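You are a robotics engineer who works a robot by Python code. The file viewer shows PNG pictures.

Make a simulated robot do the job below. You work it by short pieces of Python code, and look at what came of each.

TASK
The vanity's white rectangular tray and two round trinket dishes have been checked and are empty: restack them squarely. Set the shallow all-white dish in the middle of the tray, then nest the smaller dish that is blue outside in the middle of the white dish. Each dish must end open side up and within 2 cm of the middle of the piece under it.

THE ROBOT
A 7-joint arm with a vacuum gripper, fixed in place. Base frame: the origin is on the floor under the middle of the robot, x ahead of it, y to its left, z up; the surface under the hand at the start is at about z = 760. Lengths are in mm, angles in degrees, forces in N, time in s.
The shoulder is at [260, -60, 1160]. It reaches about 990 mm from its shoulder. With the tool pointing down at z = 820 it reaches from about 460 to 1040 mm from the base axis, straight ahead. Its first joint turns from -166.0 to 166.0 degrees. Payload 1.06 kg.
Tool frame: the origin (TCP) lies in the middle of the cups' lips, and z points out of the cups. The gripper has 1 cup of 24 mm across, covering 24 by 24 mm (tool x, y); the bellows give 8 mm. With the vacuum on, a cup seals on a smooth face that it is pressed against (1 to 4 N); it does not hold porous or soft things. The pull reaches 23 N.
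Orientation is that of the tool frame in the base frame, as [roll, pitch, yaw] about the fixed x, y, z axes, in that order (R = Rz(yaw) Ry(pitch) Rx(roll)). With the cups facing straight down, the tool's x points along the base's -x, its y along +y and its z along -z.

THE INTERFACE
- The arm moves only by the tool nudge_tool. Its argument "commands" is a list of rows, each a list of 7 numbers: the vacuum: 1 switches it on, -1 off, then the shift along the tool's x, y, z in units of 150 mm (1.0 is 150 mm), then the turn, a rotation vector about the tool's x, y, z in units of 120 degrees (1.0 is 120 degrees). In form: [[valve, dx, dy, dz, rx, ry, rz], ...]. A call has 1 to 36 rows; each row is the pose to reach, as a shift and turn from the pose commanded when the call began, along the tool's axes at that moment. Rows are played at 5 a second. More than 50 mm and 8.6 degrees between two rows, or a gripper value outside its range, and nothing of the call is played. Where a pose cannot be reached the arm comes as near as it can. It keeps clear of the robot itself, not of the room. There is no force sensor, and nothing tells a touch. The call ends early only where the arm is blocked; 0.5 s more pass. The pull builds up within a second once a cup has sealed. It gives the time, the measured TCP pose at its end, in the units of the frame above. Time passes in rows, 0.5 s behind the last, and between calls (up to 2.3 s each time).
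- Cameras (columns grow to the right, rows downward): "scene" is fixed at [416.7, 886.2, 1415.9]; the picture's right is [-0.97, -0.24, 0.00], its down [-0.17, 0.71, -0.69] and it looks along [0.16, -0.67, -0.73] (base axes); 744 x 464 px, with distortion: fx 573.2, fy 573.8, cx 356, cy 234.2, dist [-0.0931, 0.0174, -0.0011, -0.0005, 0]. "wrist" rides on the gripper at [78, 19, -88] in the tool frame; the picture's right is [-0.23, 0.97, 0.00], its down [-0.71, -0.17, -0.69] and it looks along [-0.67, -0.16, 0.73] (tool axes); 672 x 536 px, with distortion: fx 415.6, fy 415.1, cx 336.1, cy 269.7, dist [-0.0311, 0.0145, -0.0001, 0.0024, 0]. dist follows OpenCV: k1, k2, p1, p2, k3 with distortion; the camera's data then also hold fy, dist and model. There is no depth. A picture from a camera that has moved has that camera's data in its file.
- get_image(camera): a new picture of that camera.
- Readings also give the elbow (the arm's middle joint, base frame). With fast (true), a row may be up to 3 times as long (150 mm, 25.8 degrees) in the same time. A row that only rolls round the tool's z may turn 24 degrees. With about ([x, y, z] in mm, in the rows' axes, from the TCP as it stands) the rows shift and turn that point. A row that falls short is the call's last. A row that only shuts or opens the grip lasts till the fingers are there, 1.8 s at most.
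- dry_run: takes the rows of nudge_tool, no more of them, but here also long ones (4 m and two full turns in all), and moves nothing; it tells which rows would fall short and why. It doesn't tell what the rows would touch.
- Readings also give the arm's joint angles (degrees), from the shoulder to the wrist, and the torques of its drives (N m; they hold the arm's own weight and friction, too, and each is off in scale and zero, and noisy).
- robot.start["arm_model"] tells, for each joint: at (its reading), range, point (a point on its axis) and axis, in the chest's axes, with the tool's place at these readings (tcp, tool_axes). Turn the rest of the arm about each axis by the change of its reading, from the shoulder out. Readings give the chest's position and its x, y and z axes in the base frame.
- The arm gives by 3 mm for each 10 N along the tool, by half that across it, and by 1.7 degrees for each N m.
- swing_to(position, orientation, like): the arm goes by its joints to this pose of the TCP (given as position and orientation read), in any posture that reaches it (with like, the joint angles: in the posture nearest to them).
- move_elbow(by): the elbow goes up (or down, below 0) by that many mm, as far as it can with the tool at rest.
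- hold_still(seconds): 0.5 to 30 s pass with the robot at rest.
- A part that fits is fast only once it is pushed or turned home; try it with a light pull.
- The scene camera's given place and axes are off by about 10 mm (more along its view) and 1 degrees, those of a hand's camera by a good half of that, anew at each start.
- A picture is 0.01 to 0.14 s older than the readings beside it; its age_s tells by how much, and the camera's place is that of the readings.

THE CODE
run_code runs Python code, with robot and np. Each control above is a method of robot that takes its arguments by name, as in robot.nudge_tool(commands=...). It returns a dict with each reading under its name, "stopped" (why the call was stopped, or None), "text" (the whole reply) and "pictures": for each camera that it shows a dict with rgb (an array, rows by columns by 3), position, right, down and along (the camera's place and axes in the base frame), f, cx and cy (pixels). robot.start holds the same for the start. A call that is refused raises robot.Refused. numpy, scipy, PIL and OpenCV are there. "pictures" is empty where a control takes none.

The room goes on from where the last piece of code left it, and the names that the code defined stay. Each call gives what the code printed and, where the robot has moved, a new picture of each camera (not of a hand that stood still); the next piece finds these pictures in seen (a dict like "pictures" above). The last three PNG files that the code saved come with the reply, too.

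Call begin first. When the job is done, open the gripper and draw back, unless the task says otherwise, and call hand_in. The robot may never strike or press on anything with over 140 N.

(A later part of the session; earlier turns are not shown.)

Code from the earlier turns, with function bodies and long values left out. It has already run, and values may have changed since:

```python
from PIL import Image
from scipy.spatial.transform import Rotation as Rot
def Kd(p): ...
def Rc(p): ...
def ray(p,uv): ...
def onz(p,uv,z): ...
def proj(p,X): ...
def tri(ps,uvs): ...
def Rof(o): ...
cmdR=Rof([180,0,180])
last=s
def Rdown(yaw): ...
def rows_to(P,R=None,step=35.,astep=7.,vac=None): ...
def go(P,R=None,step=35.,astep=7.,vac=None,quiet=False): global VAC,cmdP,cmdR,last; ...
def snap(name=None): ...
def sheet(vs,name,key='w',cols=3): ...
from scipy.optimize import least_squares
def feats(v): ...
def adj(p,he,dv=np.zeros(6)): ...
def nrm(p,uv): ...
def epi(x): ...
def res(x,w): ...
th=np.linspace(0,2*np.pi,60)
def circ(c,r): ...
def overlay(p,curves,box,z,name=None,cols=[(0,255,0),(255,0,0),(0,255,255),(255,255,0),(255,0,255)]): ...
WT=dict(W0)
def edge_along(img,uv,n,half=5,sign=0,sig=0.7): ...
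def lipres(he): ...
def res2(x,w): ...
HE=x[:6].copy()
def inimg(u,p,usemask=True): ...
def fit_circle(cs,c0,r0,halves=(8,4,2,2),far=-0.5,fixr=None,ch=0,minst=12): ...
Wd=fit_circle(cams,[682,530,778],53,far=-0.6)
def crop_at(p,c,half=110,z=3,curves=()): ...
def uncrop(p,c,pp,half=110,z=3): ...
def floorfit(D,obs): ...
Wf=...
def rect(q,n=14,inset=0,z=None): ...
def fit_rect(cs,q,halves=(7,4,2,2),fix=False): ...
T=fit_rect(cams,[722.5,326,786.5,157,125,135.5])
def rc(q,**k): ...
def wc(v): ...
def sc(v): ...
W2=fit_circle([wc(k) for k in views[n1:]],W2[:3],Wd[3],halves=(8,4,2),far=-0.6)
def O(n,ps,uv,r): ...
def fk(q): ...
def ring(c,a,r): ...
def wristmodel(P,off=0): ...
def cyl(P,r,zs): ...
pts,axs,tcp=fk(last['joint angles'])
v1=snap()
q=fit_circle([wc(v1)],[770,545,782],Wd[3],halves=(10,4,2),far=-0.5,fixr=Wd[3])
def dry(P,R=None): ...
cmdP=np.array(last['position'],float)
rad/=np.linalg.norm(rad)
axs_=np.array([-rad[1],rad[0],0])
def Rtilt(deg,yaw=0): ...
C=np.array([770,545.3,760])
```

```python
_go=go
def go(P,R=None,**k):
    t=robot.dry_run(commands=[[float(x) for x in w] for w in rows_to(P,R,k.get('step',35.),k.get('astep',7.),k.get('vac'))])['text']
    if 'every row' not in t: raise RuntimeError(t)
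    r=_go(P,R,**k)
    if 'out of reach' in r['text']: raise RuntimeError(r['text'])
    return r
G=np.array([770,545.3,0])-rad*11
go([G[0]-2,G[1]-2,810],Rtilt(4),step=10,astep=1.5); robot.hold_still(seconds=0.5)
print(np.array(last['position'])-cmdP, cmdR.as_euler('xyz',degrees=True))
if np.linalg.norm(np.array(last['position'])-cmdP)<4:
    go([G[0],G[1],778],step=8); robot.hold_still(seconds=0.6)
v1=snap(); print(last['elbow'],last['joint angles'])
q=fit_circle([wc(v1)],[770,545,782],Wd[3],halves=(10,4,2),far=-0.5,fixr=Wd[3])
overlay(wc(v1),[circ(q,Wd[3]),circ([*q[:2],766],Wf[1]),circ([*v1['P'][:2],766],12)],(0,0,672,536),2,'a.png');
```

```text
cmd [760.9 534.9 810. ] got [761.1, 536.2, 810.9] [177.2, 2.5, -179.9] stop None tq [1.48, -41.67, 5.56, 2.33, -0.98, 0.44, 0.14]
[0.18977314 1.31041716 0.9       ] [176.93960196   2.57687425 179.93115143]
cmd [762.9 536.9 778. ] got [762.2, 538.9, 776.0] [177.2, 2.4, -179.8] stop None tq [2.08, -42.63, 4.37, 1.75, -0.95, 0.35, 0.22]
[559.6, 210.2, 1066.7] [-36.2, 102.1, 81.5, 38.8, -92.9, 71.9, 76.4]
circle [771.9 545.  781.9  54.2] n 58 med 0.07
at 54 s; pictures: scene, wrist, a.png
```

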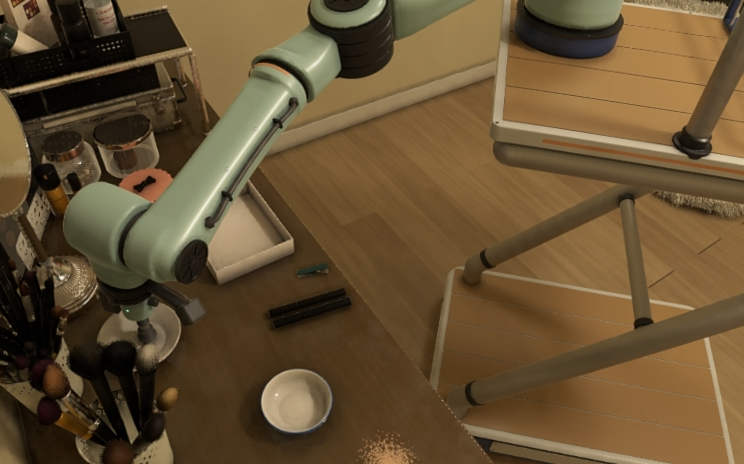

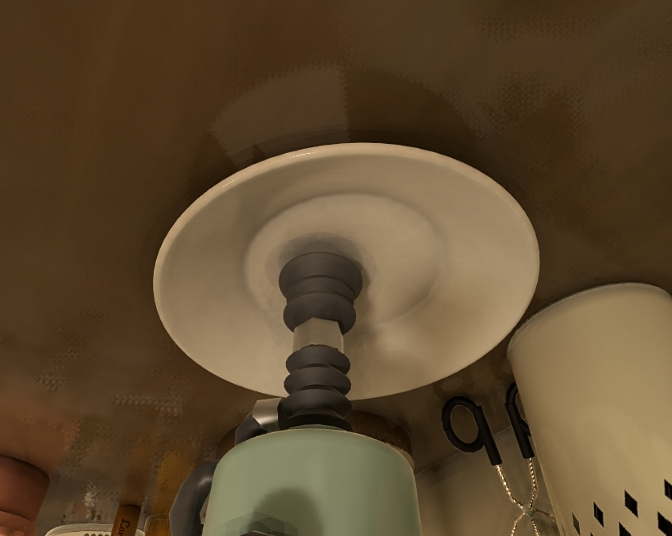

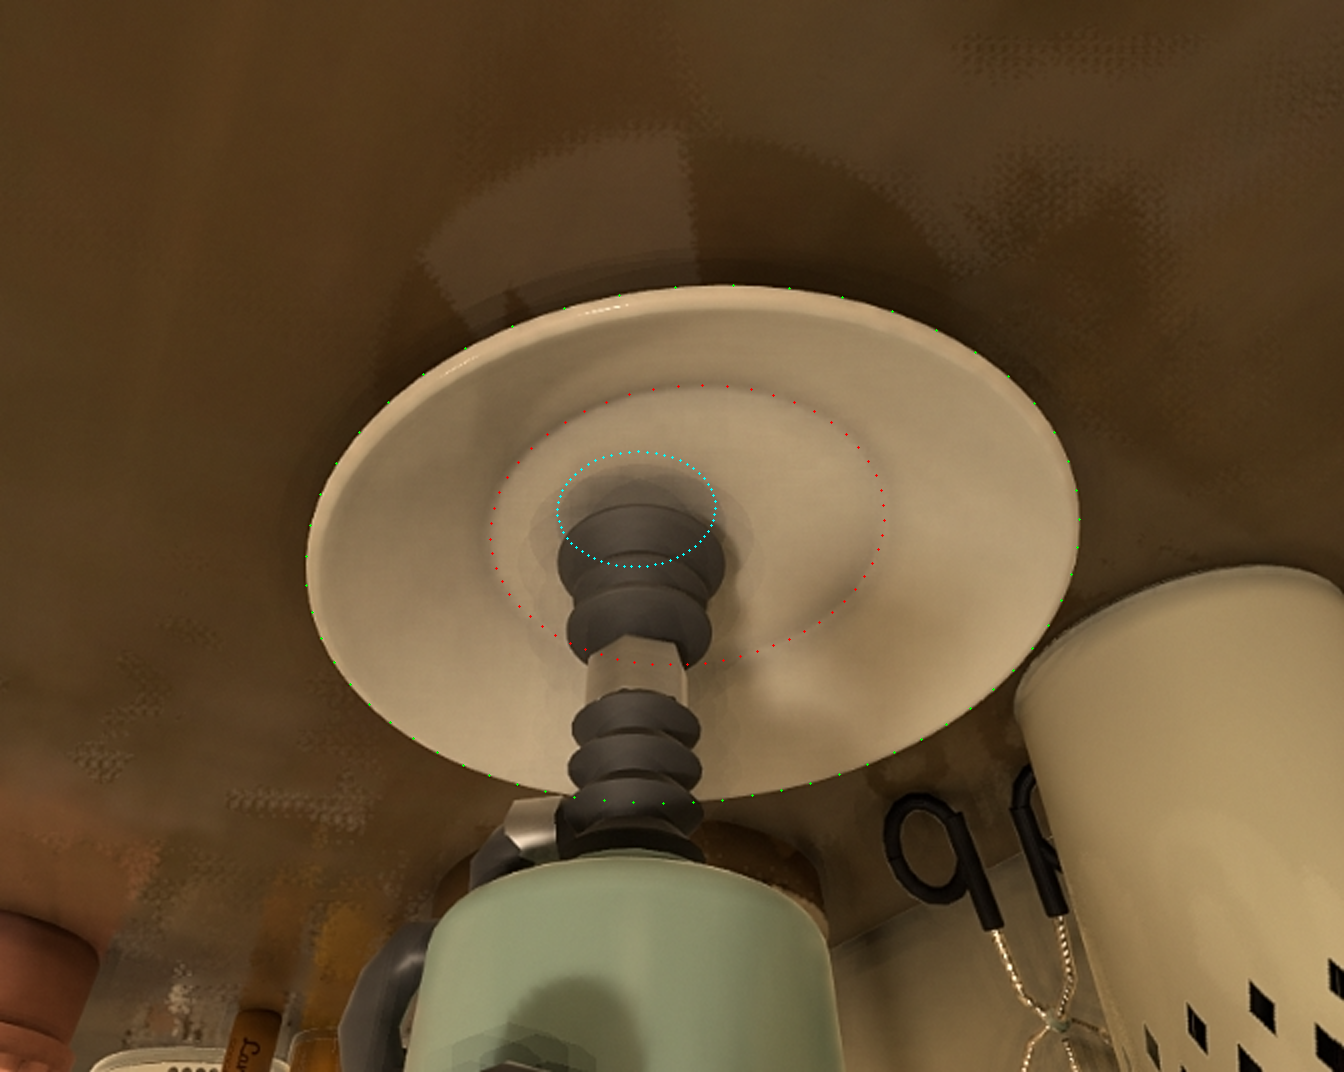

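```python
WTc=adj(WT,HE)
def camat(rgb,P,R):
    q=dict(WTc); q['rgb']=rgb; q['position']=np.array(P,float)+R.apply(WTc['position']); q['right'],q['down'],q['along']=(R.as_matrix()@Rc(WTc)).T; return q
def circ3(q,r):
    R=Rot.from_rotvec([q[3],q[4],0],degrees=True); return q[:3]+R.apply(np.c_[r*np.cos(th),r*np.sin(th),0*th])
def held(v,r,c0,halves=(14,8,4,2),ch=0,far=-0.5):
    # rim (with its tilt) relative to the TCP, in base axes
    p=camat(v['w']['rgb'],[0,0,0],Rof(v['o'])); q=np.r_[c0,0,0].astype(float); t=np.linspace(0,2*np.pi,90,endpoint=False)
    for half in halves:
        R=Rot.from_rotvec([q[3],q[4],0],degrees=True); N=R.apply(np.c_[np.cos(t),np.sin(t),0*t]); Tg=R.apply(np.c_[-np.sin(t),np.cos(t),0*t])
        X=q[:3]+r*N; u=proj(p,X); n=proj(p,X+N)-u; tg=proj(p,X+Tg)-u; n2=np.c_[tg[:,1],-tg[:,0]]; n2*=np.sign((n2*n).sum(1))[:,None]; n2/=np.linalg.norm(n2,axis=1)[:,None]
        vv=X-p['position']; ok=inimg(u,p)&((vv[:,:2]*N[:,:2]).sum(1)/np.abs(vv[:,2])>far)
        e,st=edge_along(p['rgb'][...,ch],u[ok],n2[ok],half,-1); e=e[st>6]; rr=ray(p,e)
        def f(q):
            nz=Rot.from_rotvec([q[3],q[4],0],degrees=True).apply([0,0,1]); o=p['position']
            X=o+rr*(((q[:3]-o)@nz)/(rr@nz))[:,None]; return np.linalg.norm(X-q[:3],axis=1)-r
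        so=least_squares(f,q,loss='soft_l1',f_scale=.3); q=so.x
    print('rim rel TCP',np.round(q,1),len(e),np.round(np.median(np.abs(so.fun)),2))
    return q,p
h0,_=held(v1,Wd[3],[8,7,5])
go([G[0]+.5,G[1]-.5,763],step=3,vac=1); r=robot.hold_still(seconds=1.2); print(r['text'])
v1=snap(); h1,p=held(v1,Wd[3],[8,7,19])
overlay(p,[circ3(h1,Wd[3])],(0,0,672,536),2,'a.png');
```

```text
rim rel TCP [ 8.6  6.   6.  -0.   0.3] 72 0.06
cmd [763.4 536.4 763. ] got [762.2, 537.8, 768.6] [177.4, 2.2, -180.0] stop None tq [3.02, -6.43, -0.53, 3.13, 1.7, 0.66, 0.13]
clock: 56.6
position: [762.0, 537.7, 767.8]
orientation: [177.3, 2.3, -179.8]
joint angles: [-38.4, 103.0, 81.5, 34.1, -92.0, 71.2, 73.8]
joint torques: [3.91, -9.55, -0.56, 2.54, 1.21, 0.81, 0.15]
elbow: [553.3, 220.1, 1060.6]
chest position: [261.1, 0.1, 1158.6]
chest axes: [[1.0, 0.0, -0.0006], [0.0, 1.0, -0.0002], [0.0006, 0.0002, 1.0]]
rim rel TCP [ 8.1  5.6 16.7  1.3 -1.2] 63 0.06
at 57 s; pictures: scene, wrist, a.png
```

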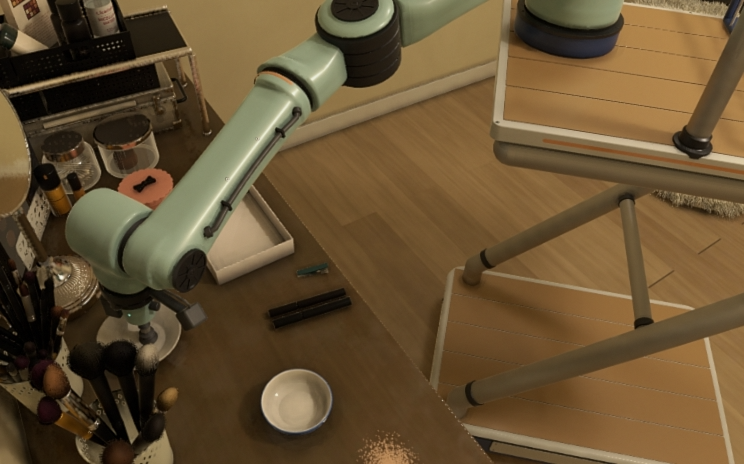

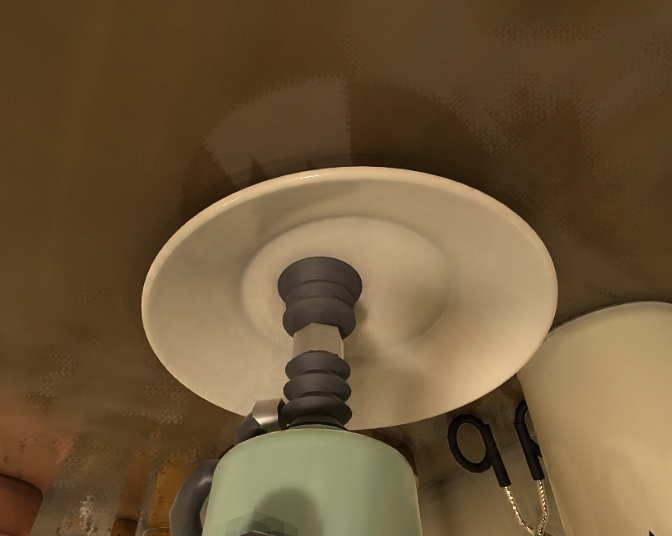

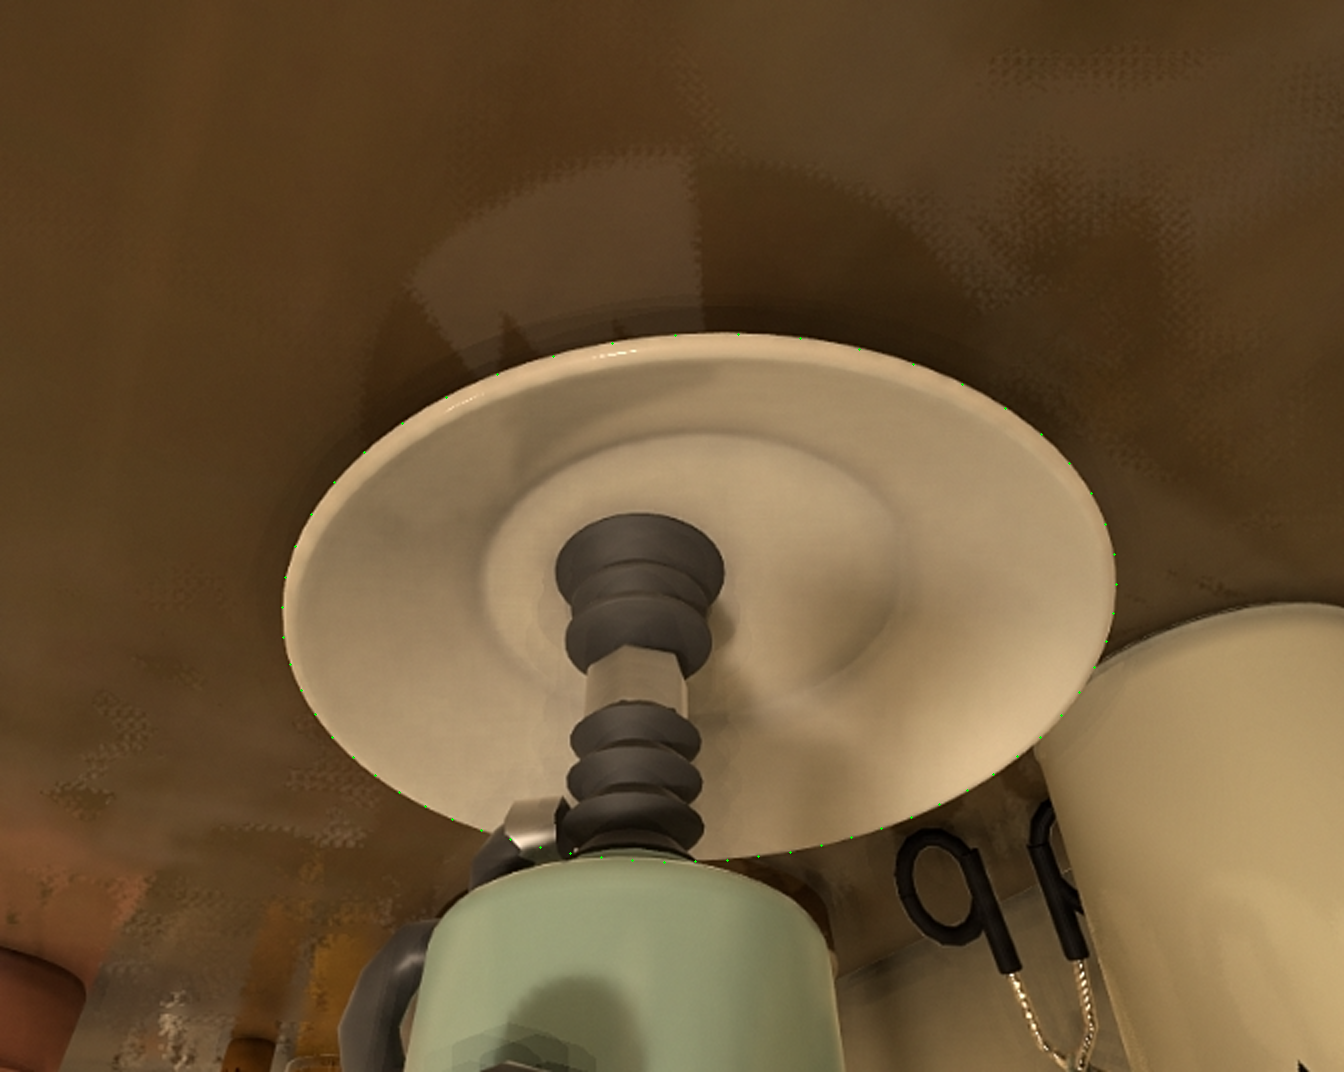

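```python
qj=r['joint angles']; pts,axs,tcp=fk(qj); print(np.round(pts),np.round(axs,2),tcp)
t0=np.array([2.08,-42.63,4.37,1.75,-0.95,0.35,0.22]); dt=(np.array([3.02,-6.43,-0.53,3.13,1.7,0.66,0.13])+r['joint torques'])/2-t0; print(dt)
def tq(X,Fv): return np.array([-axs[i]@np.cross((X-pts[i])/1000,Fv) for i in range(7)])
for Fv in np.eye(3): print('TCP',Fv,np.round(tq(tcp,Fv),3))
sg=np.array([1.5,2,1.2,1.2,.25,.25,.15])
so=least_squares(lambda u:(tq(tcp,u)-dt)/sg,[0,0,40.]);print('force at tcp',so.x,np.round(so.fun,1))
so=least_squares(lambda u:(tq(np.array([u[0],u[1],900]),[0,0,u[2]])-dt)/sg,[760,540,40.]);print('vertical force',so.x,np.round(so.fun,1))
overlay(sc(v1),[pts,[tcp]],(30,150,280,400),5,'a.png');
```

```text
[[ 260.  -58. 1010.]
 [ 259.  -59. 1160.]
 [ 354.   16. 1132.]
 [ 550.  221. 1062.]
 [ 620.  319. 1030.]
 [ 753.  530.  966.]
 [ 756.  534.  896.]] [[ 0.    0.   -1.  ]
 [-0.62  0.78 -0.  ]
 [ 0.76  0.61 -0.22]
 [ 0.08  0.25  0.96]
 [ 0.27  0.92 -0.27]
 [-0.96  0.28 -0.03]
 [ 0.04  0.05 -1.  ]] [761.82080866 539.71141424 768.12505382]
[ 1.385 34.64  -4.915  1.085  2.405  0.385 -0.08 ]
TCP [1. 0. 0.] [-0.598  0.307  0.103  0.381  0.183  0.054  0.   ]
TCP [0. 1. 0.] [ 0.502  0.244 -0.187 -0.228 -0.034  0.19  -0.   ]
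TCP [0. 0. 1.] [-0.     0.765 -0.153  0.028  0.071  0.012  0.   ]
force at tcp [-2.60412803 -0.1518861  43.51960322] [ 0.1 -1.1 -1.7 -0.7  0.8 -0.2  0.5]
vertical force [747.16445077 540.44651022  43.67835967] [-0.9 -0.8 -1.8 -0.   0.3 -0.1  0.3]
at 57 s; pictures: a.png
```

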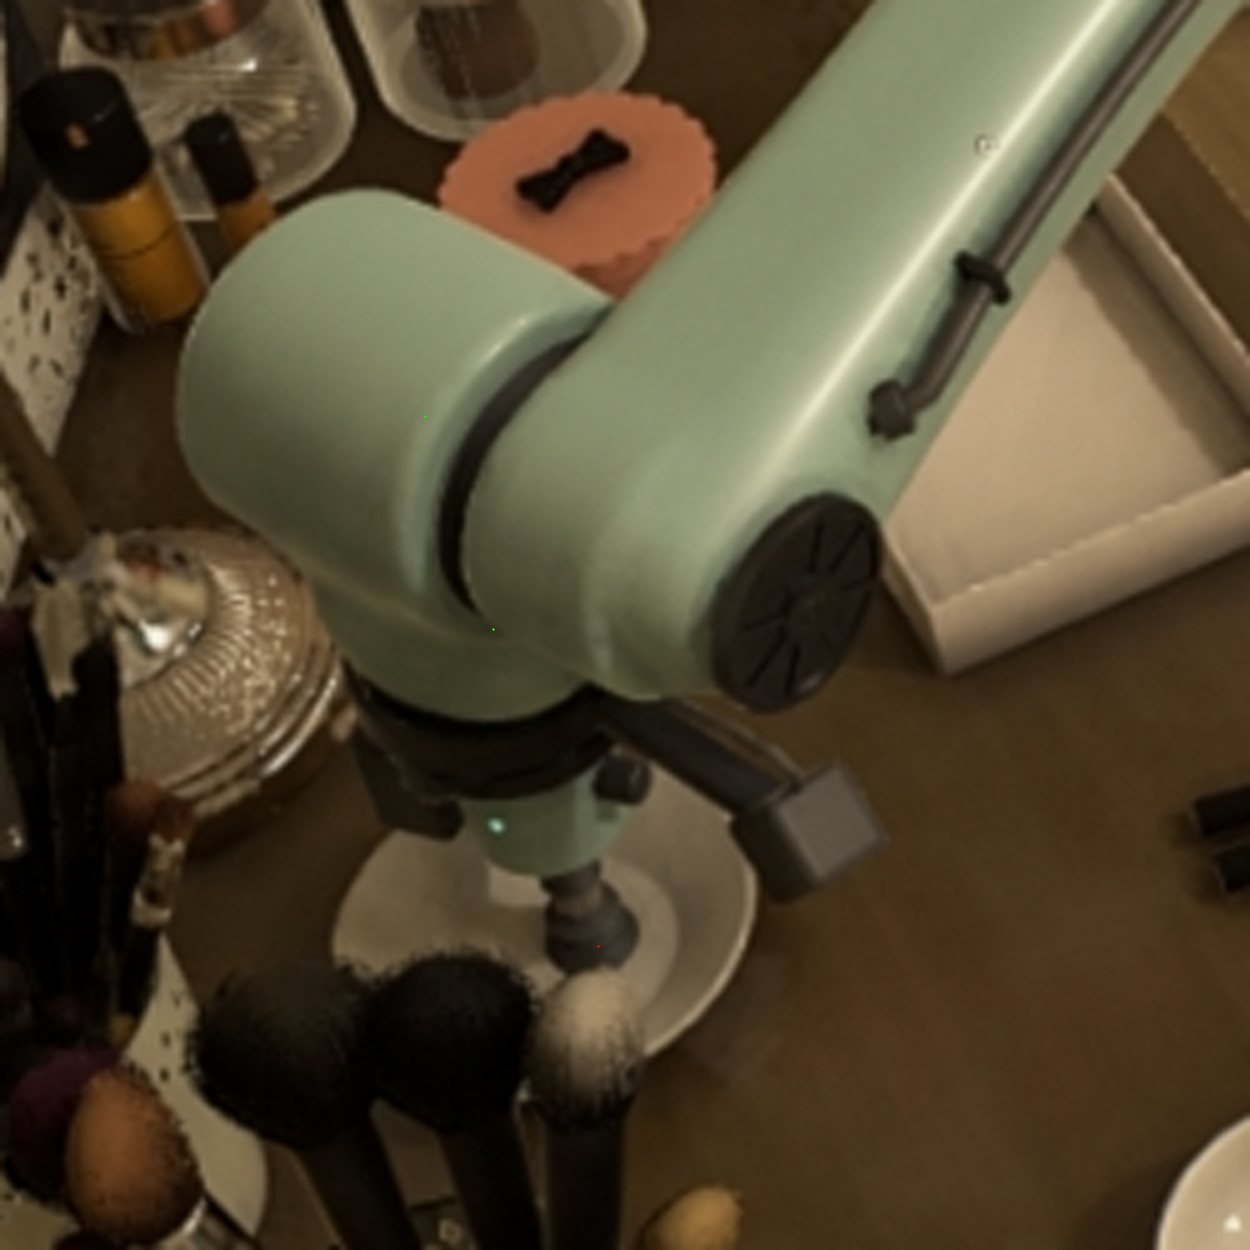

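```python
go([G[0],G[1]-1,775],step=4)
go([G[0]-6,G[1]-8,805],step=8); r=robot.hold_still(seconds=0.6)
v1=snap(); h1,p=held(v1,Wd[3],h1[:3])
overlay(p,[circ3(h1,Wd[3])],(0,0,672,536),2,'a.png');
```

```text
cmd [762.9 535.9 775. ] got [762.4, 538.1, 774.0] [177.2, 2.4, -179.9] stop None tq [2.31, -20.57, 1.28, 1.91, 0.49, 0.42, 0.21]
cmd [756.9 528.9 805. ] got [756.0, 529.5, 804.2] [177.2, 2.4, -179.9] stop None tq [2.5, -20.78, 1.12, 3.17, 0.54, 0.37, 0.17]
rim rel TCP [ 7.9  5.4 16.   2.1 -2. ] 62 0.07
at 60 s; pictures: scene, wrist, a.png
```

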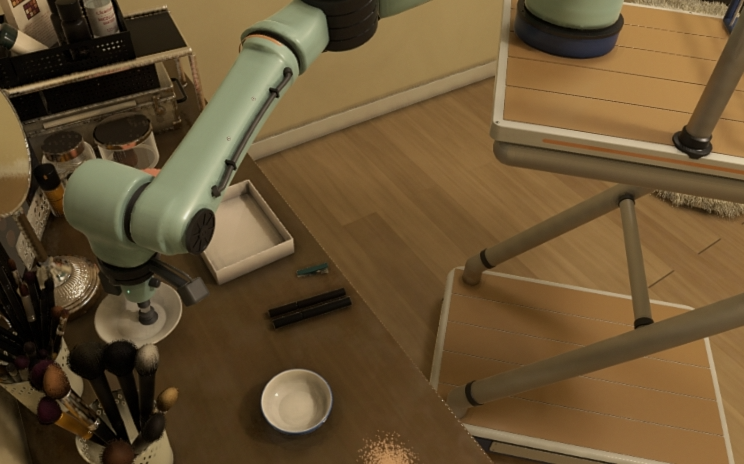

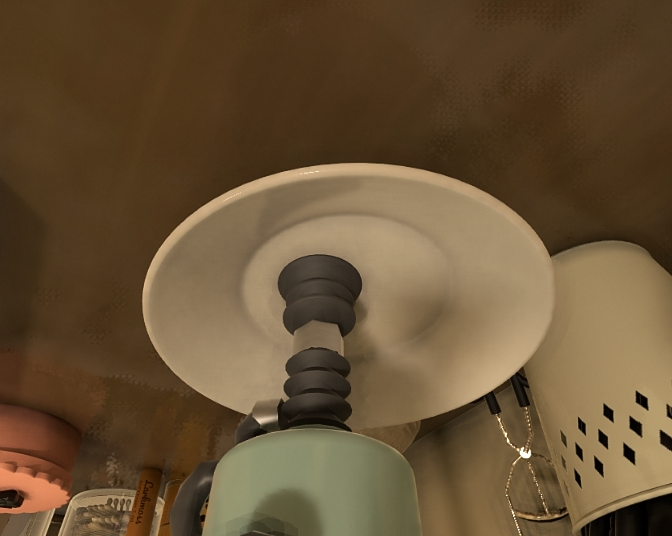

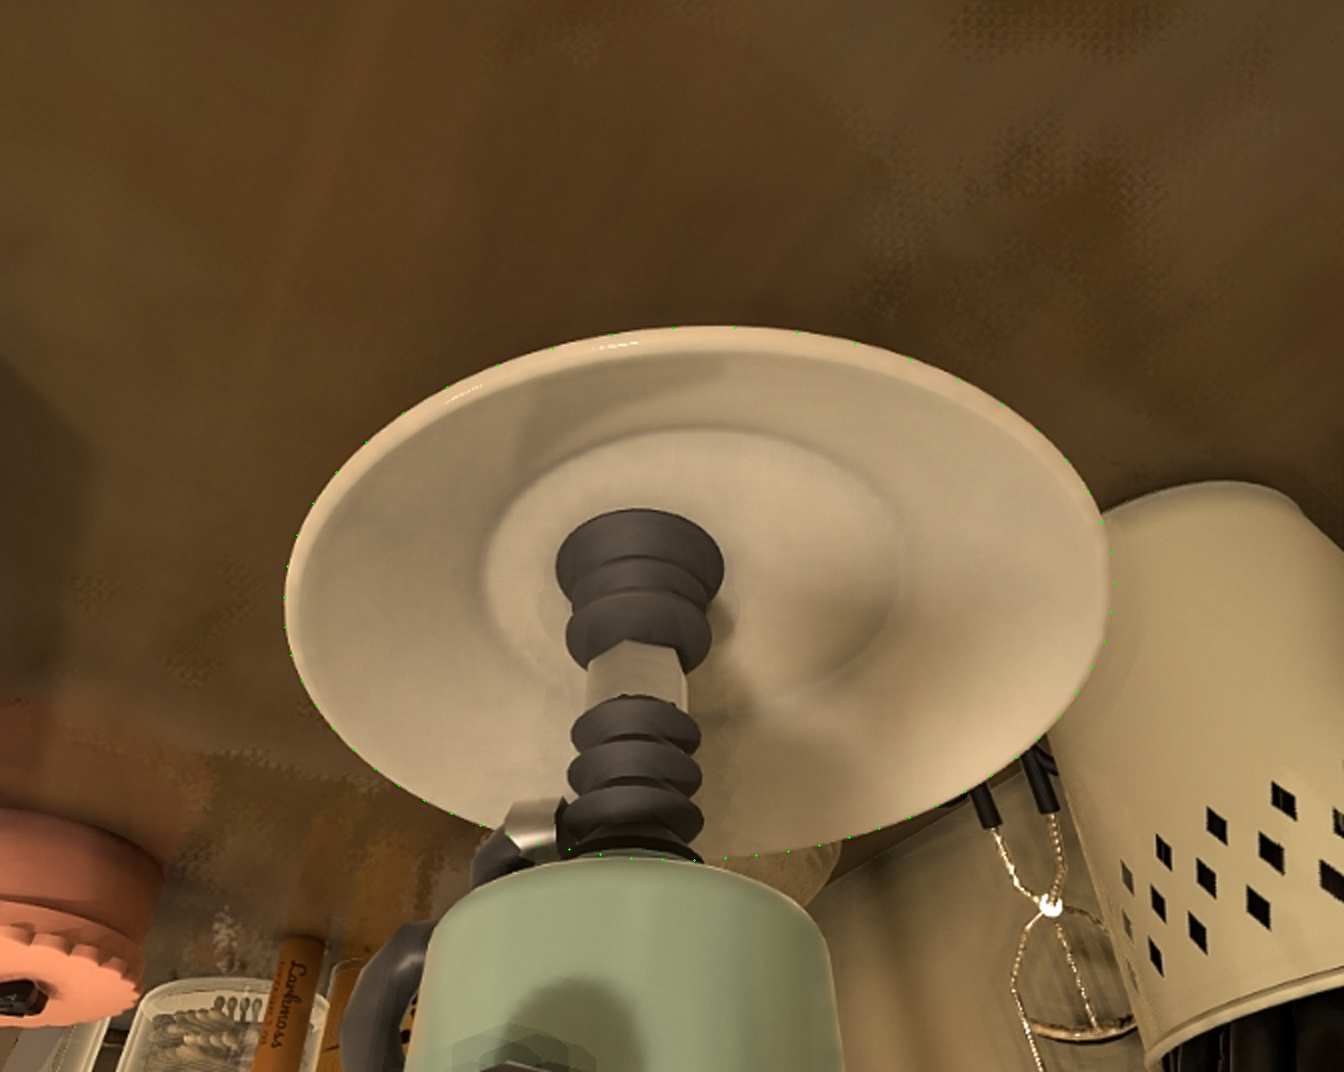

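```python
go([725,490,845],Rdown(0),step=12,astep=1.0); print(last['elbow'])
r=robot.move_elbow(by=200); print(r['text'])
r=robot.hold_still(seconds=0.6)
v1=snap(); h1,p=held(v1,Wd[3],[8,6,16])
overlay(p,[circ3(h1,Wd[3])],(0,0,672,536),2,'a.png');
```

```text
cmd [725. 490. 845.] got [726.1, 489.6, 843.8] [179.9, 0.1, 180.0] stop None tq [1.07, -18.82, 1.26, 2.5, 0.76, 0.49, 0.17]
[630.0, 127.4, 1117.6]
clock: 63.6
position: [725.8, 490.5, 842.9]
orientation: [179.9, 0.1, 180.0]
joint angles: [-42.8, 72.6, 25.1, 63.0, -31.7, 50.6, 72.2]
joint torques: [1.89, -19.79, 0.79, 2.29, 0.34, 0.54, 0.18]
elbow: [550.4, 228.3, 1246.1]
out of reach, approached as far as the arm can: row 1
chest position: [261.4, 0.3, 1158.5]
chest axes: [[1.0, -0.0001, -0.0009], [0.0001, 1.0, -0.0004], [0.0009, 0.0004, 1.0]]
rim rel TCP [ 8.4  6.2 14.6 -0.6  0.4] 63 0.05
at 64 s; pictures: scene, wrist, a.png
```

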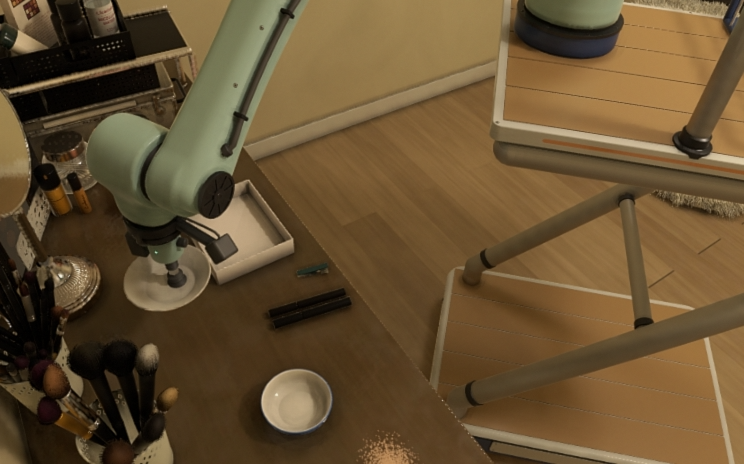

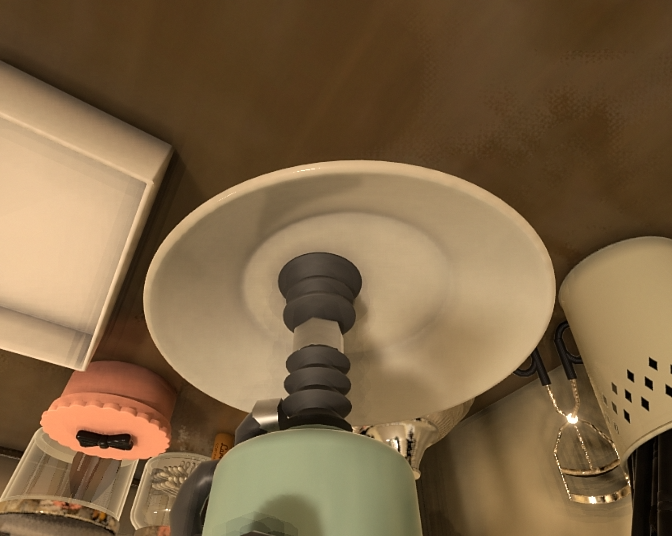

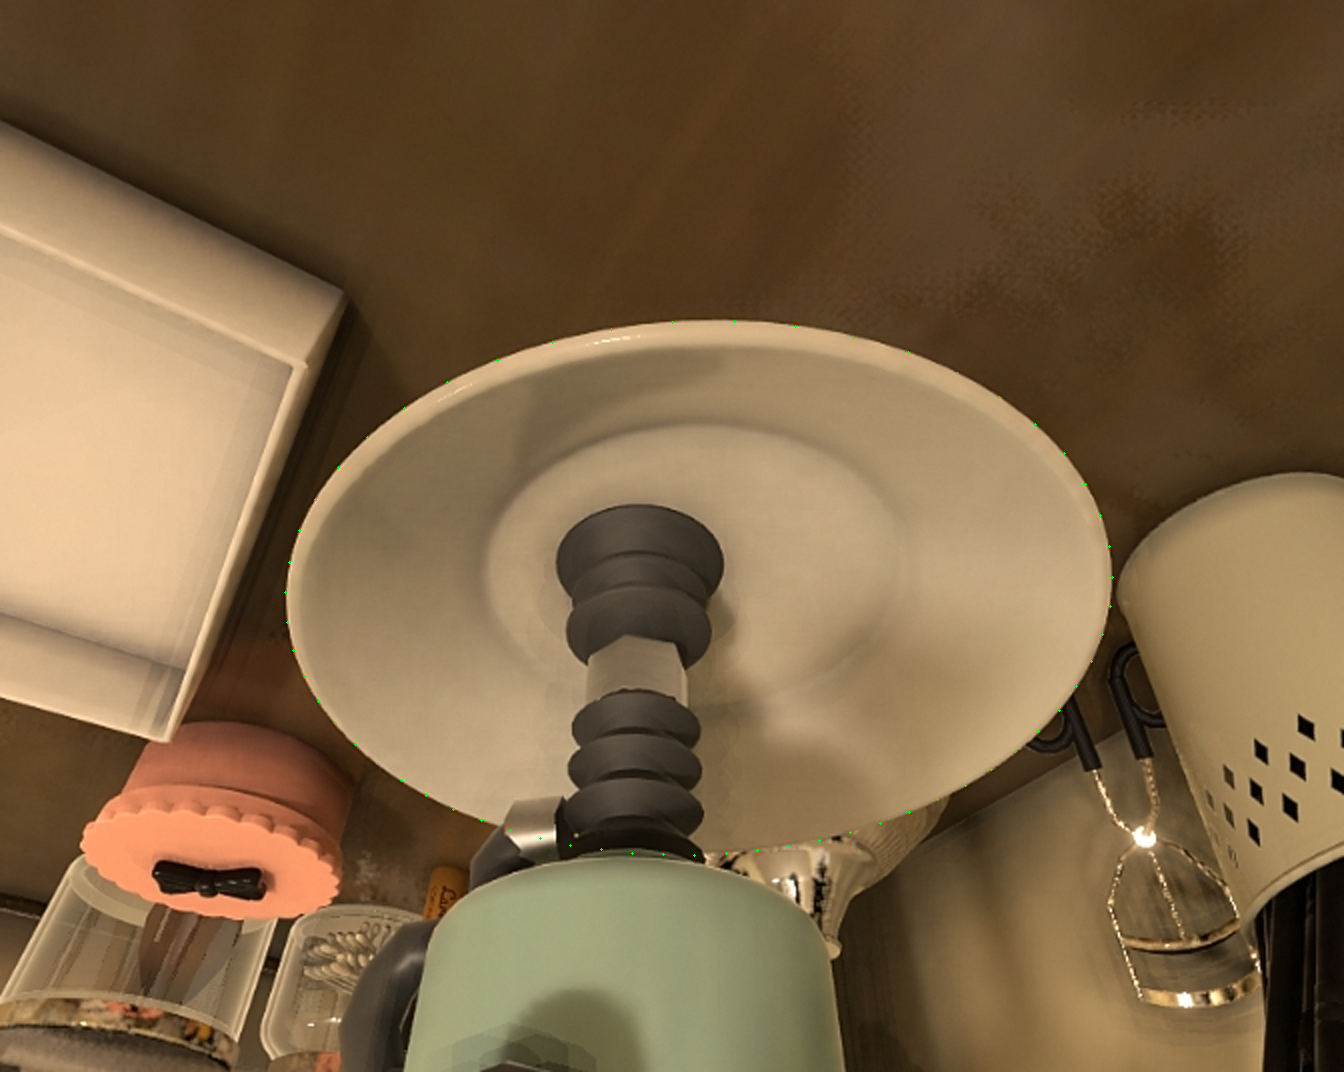

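```python
tgt=T[:2]-h1[:2]
go([tgt[0],tgt[1],850],step=20); robot.hold_still(seconds=0.6); v0=snap()
go([tgt[0],tgt[1],812],step=10); robot.hold_still(seconds=0.6); v1=snap()
print(last['elbow'])
h2,p=held(v1,Wd[3],h1[:3],halves=(3,2))
ims=[]
for v in (v0,v1):
    p=camat(v['w']['rgb'],v['P'],Rof(v['o']))
    hh=h1.copy();hh[:3]+=v['P']
    ims.append(overlay(p,[rc(T,n=40),circ3(hh,Wd[3]),rc(T,n=40,inset=2.5,z=763)],(0,0,672,536),2))
Image.fromarray(ims[0]).save('a.png');Image.fromarray(ims[1]).save('b.png')
overlay(sc(v1),[rc(T),circ3(hh,Wd[3])],(140,130,340,310),5,'c.png');
```

```text
cmd [713.3 319.6 850. ] got [713.2, 321.5, 849.9] [179.9, 0.1, -179.9] stop None tq [1.2, -17.03, 0.31, 2.04, 0.35, 0.56, 0.21]
cmd [713.3 319.6 812. ] got [713.7, 320.0, 810.4] [-180.0, 0.1, 180.0] stop None tq [1.33, -18.47, -0.01, 2.12, 0.22, 0.3, 0.1]
[563.9, 170.6, 1323.3]
rim rel TCP [ 8.4  6.2 14.  -0.7  0.5] 67 0.07
at 69 s; pictures: scene, wrist, a.png, b.png, c.png
```

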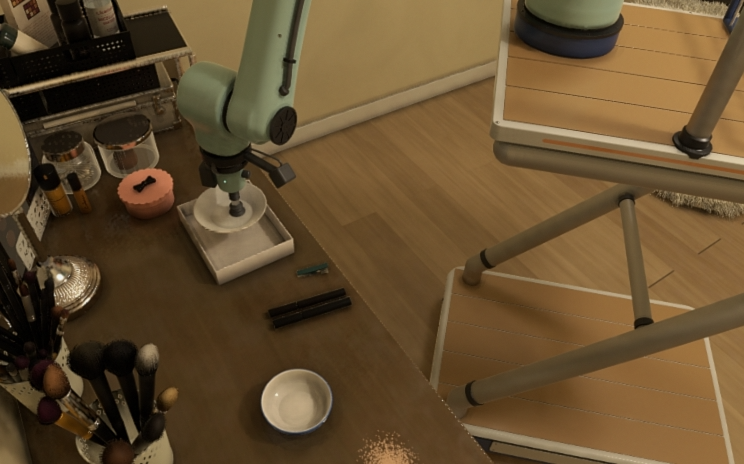

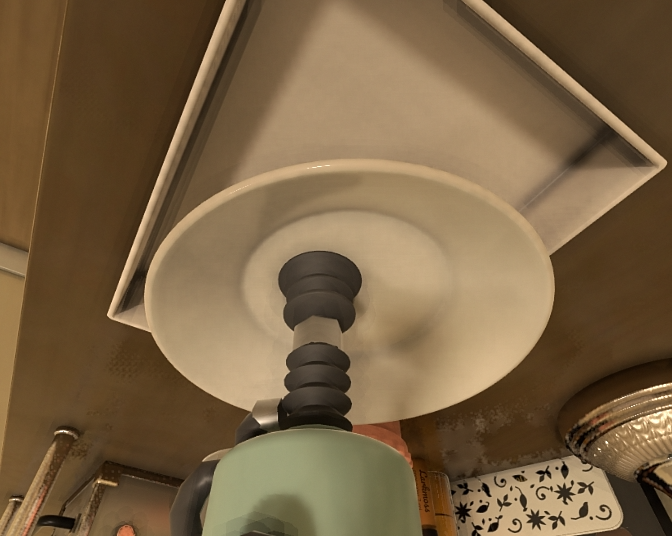

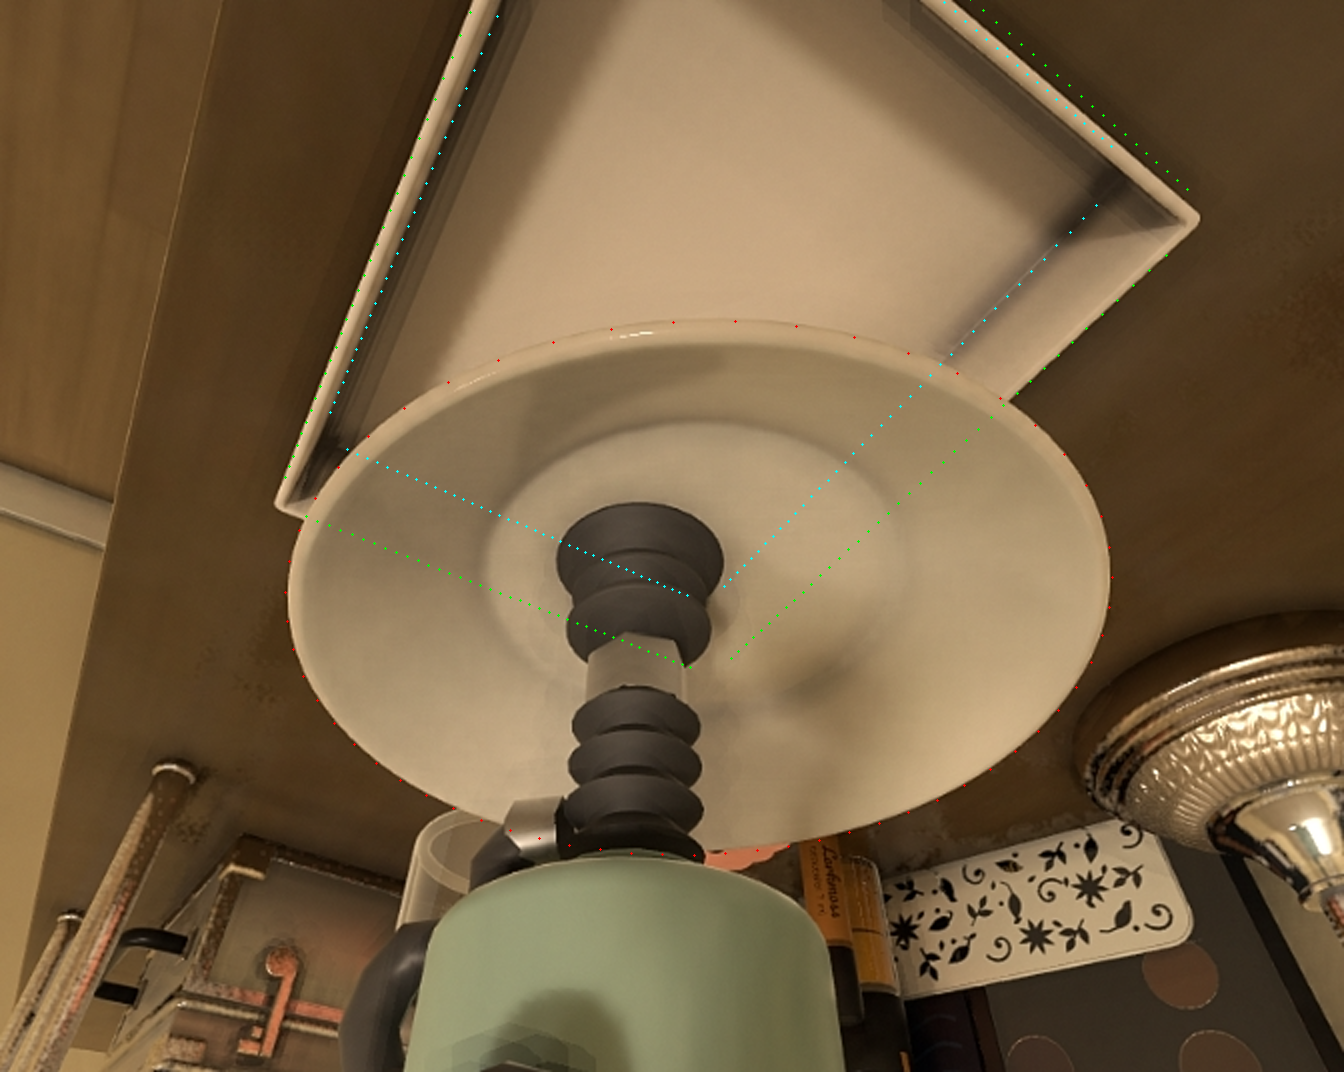

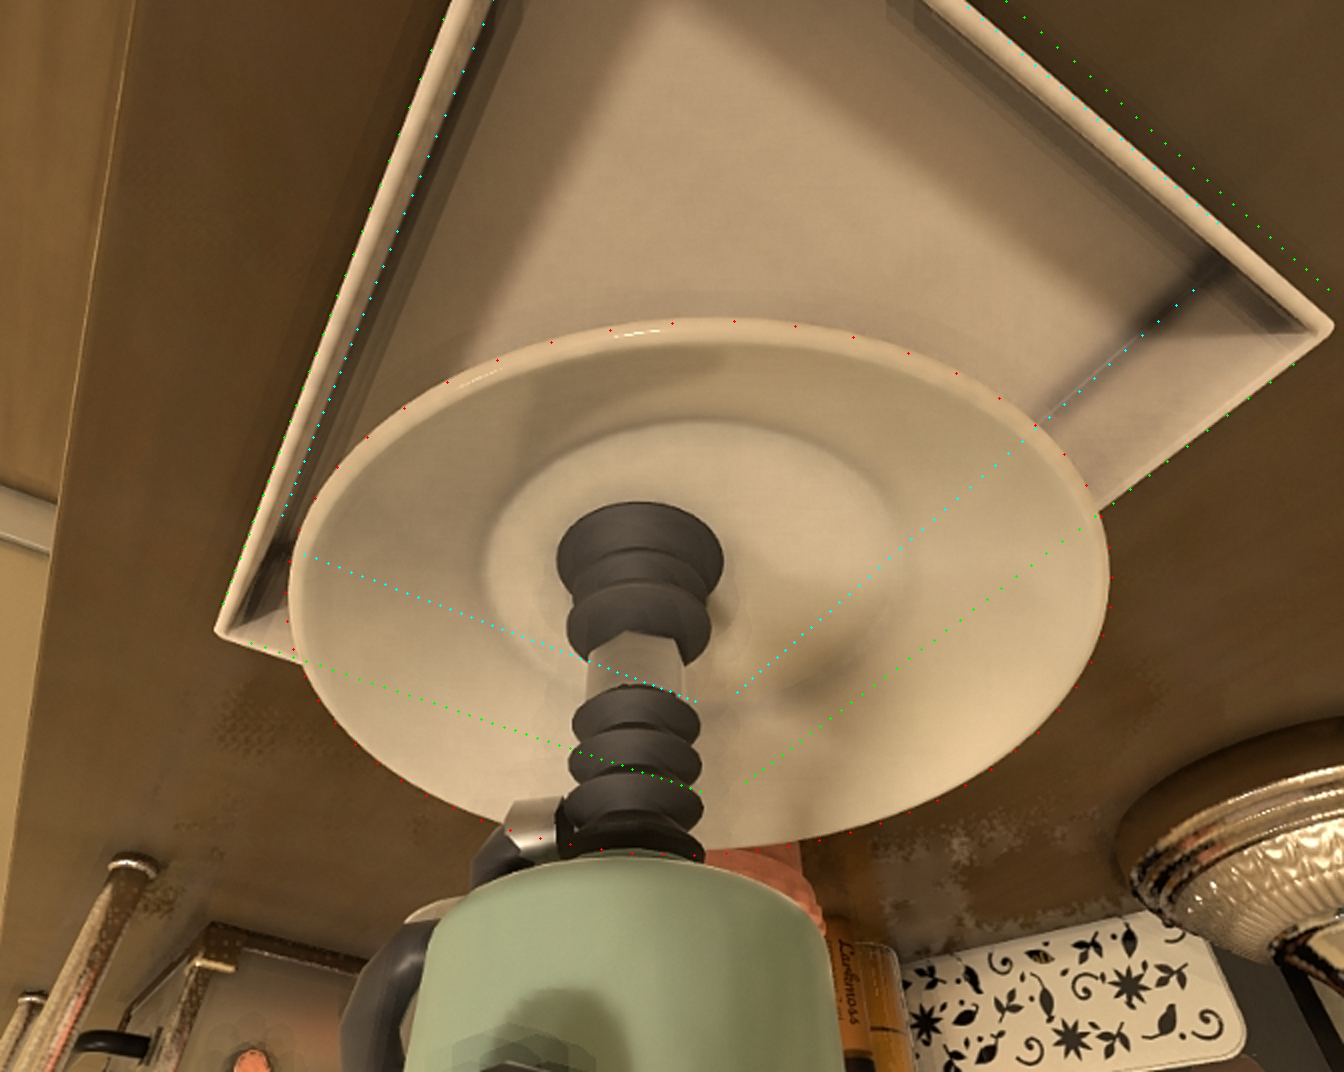

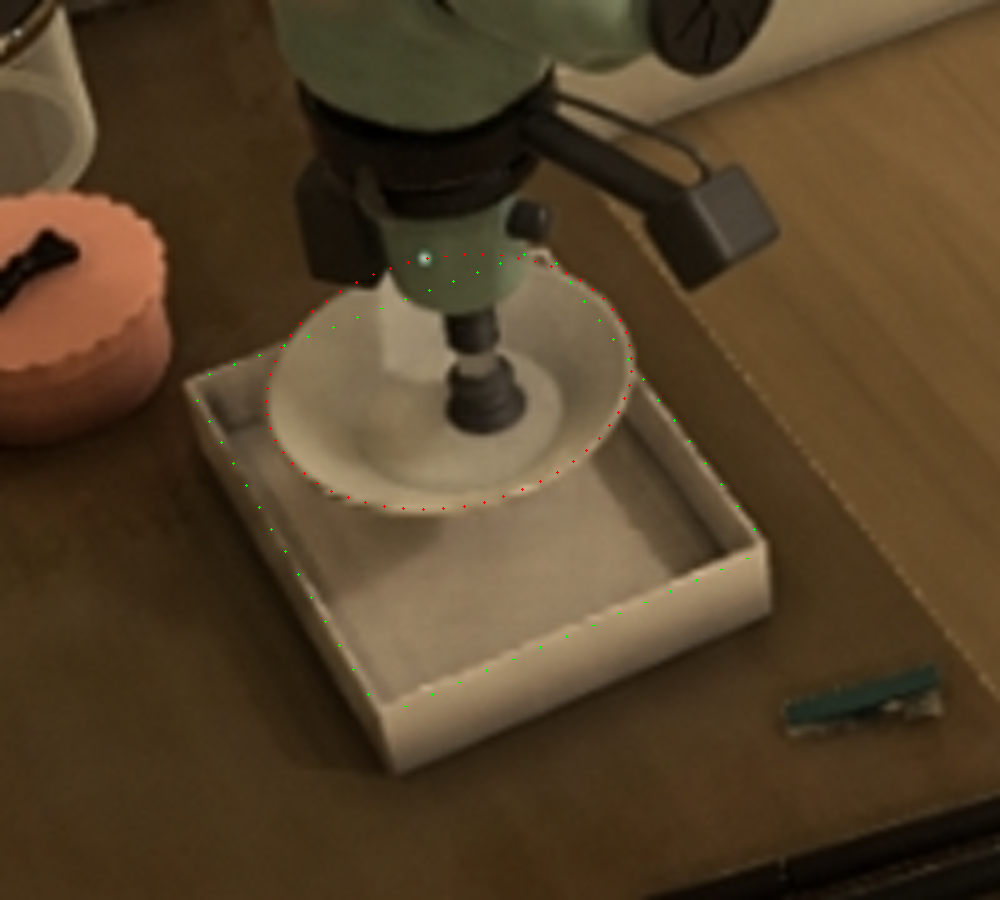

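```python
tgt=tgt+[0.7,-1.4]
go([*tgt,790],step=7); go([*tgt,779],step=4)
def t2(): 
    r=robot.hold_still(seconds=0.5); return r
base=np.mean([last['joint torques'][1],t2()['joint torques'][1]]); print('base',base)
snap('a.png')
z=779
while z>768:
    z-=1.25; r=go([*tgt,z],step=1)
    if r['joint torques'][1]-base>2.0: print('touch',z); break
v1=snap(); h2,p=held(v1,Wd[3],h1[:3],halves=(3,2))
```

```text
cmd [714.  318.2 790. ] got [714.0, 318.8, 788.7] [-180.0, 0.1, -179.9] stop None tq [2.49, -18.5, 0.51, 2.19, 0.19, 0.5, 0.12]
cmd [714.  318.2 779. ] got [714.2, 318.6, 777.7] [179.9, 0.1, -179.9] stop None tq [2.43, -18.14, 0.76, 2.74, 0.18, 0.51, 0.12]
base -18.57
cmd [714.  318.2 777.8] got [714.7, 318.7, 777.2] [179.9, 0.1, 180.0] stop None tq [2.12, -19.13, -0.05, 2.71, 0.31, 0.45, 0.13]
cmd [714.  318.2 776.5] got [713.3, 319.2, 776.8] [179.9, 0.1, 180.0] stop None tq [2.03, -19.51, 0.42, 2.61, 0.2, 0.44, 0.1]
cmd [714.  318.2 775.2] got [712.5, 318.7, 774.0] [179.9, 0.1, 180.0] stop None tq [1.56, -18.93, -0.17, 2.03, 0.19, 0.42, 0.24]
cmd [714.  318.2 774. ] got [713.8, 319.1, 772.0] [179.9, 0.1, 180.0] stop None tq [2.23, -18.81, 0.18, 2.32, 0.24, 0.43, 0.23]
cmd [714.  318.2 772.8] got [712.8, 319.9, 773.5] [179.8, 0.2, 180.0] stop None tq [1.45, -16.71, 0.58, 3.13, 0.31, 0.66, 0.17]
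cmd [714.  318.2 771.5] got [713.4, 320.2, 772.0] [179.8, 0.2, -179.9] stop None tq [2.79, -14.42, 0.22, 2.01, 0.28, 0.25, 0.14]
touch 771.5
rim rel TCP [ 8.3  6.  13.9 -0.   0.3] 68 0.08
at 75 s; pictures: scene, wrist, a.png
```

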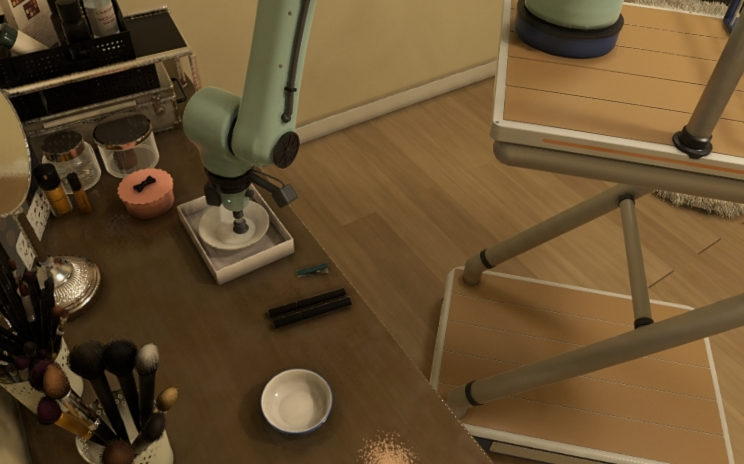

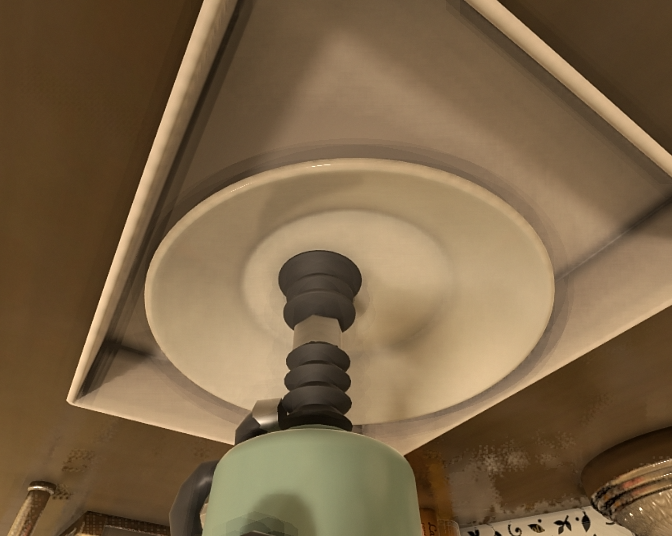

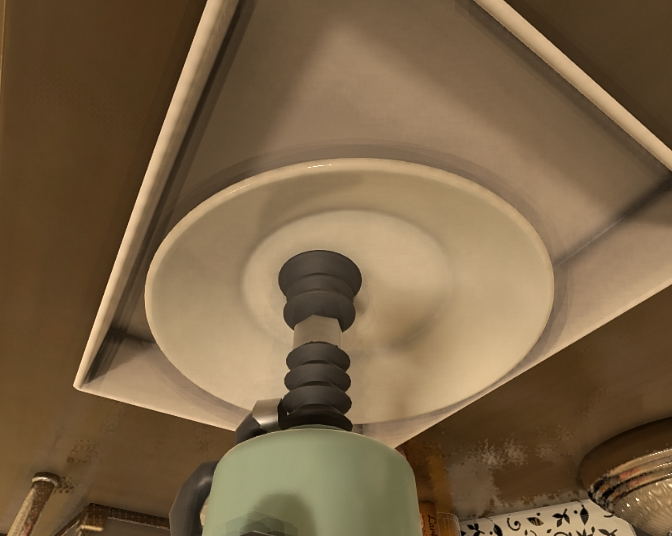

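```python
go(cmdP.copy(),vac=-1); r=robot.hold_still(seconds=1.5); print(r['joint torques'])
go([*tgt,785],step=3); go([*tgt,860],step=15); robot.hold_still(seconds=0.6); va=snap('a.png')
go([660,340,930],Rdown(0)); robot.hold_still(seconds=0.6); vb=snap()
def cv(v): return camat(v['w']['rgb'],v['P'],Rof(v['o']))
for v in (va,vb):
    h,p=held(v,Wd[3],np.r_[T[:2],786]-v['P'],halves=(5,3,2)); print(h[:3]+v['P'])
```

```text
cmd [714.  318.2 771.5] got [714.5, 320.2, 768.9] [179.8, 0.1, -179.9] stop None tq [1.99, -36.78, 1.23, -2.31, -0.42, 0.33, 0.12]
[1.73, -36.12, 1.09, -1.33, -0.27, 0.37, 0.21]
cmd [714.  318.2 785. ] got [714.5, 321.2, 784.7] [179.8, 0.1, -179.9] stop None tq [2.11, -36.85, 1.03, -2.1, -0.37, 0.56, 0.13]
cmd [714.  318.2 860. ] got [715.2, 319.2, 858.9] [179.8, 0.1, -179.9] stop None tq [1.69, -35.16, 1.24, -2.55, -0.44, 0.47, 0.14]
cmd [660. 340. 930.] got [659.3, 339.6, 930.7] [179.8, 0.2, -179.9] stop None tq [1.87, -32.04, 1.25, -2.79, -0.52, 0.46, 0.13]
rim rel TCP [  6.7   5.9 -72.4   0.2   0.9] 77 0.04
[721.85957767 325.08697419 786.51236679]
rim rel TCP [  61.7  -14.1 -143.     0.2    0.4] 75 0.07
[720.97456183 325.51912824 787.6612146 ]
at 82 s; pictures: scene, wrist, a.png
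```

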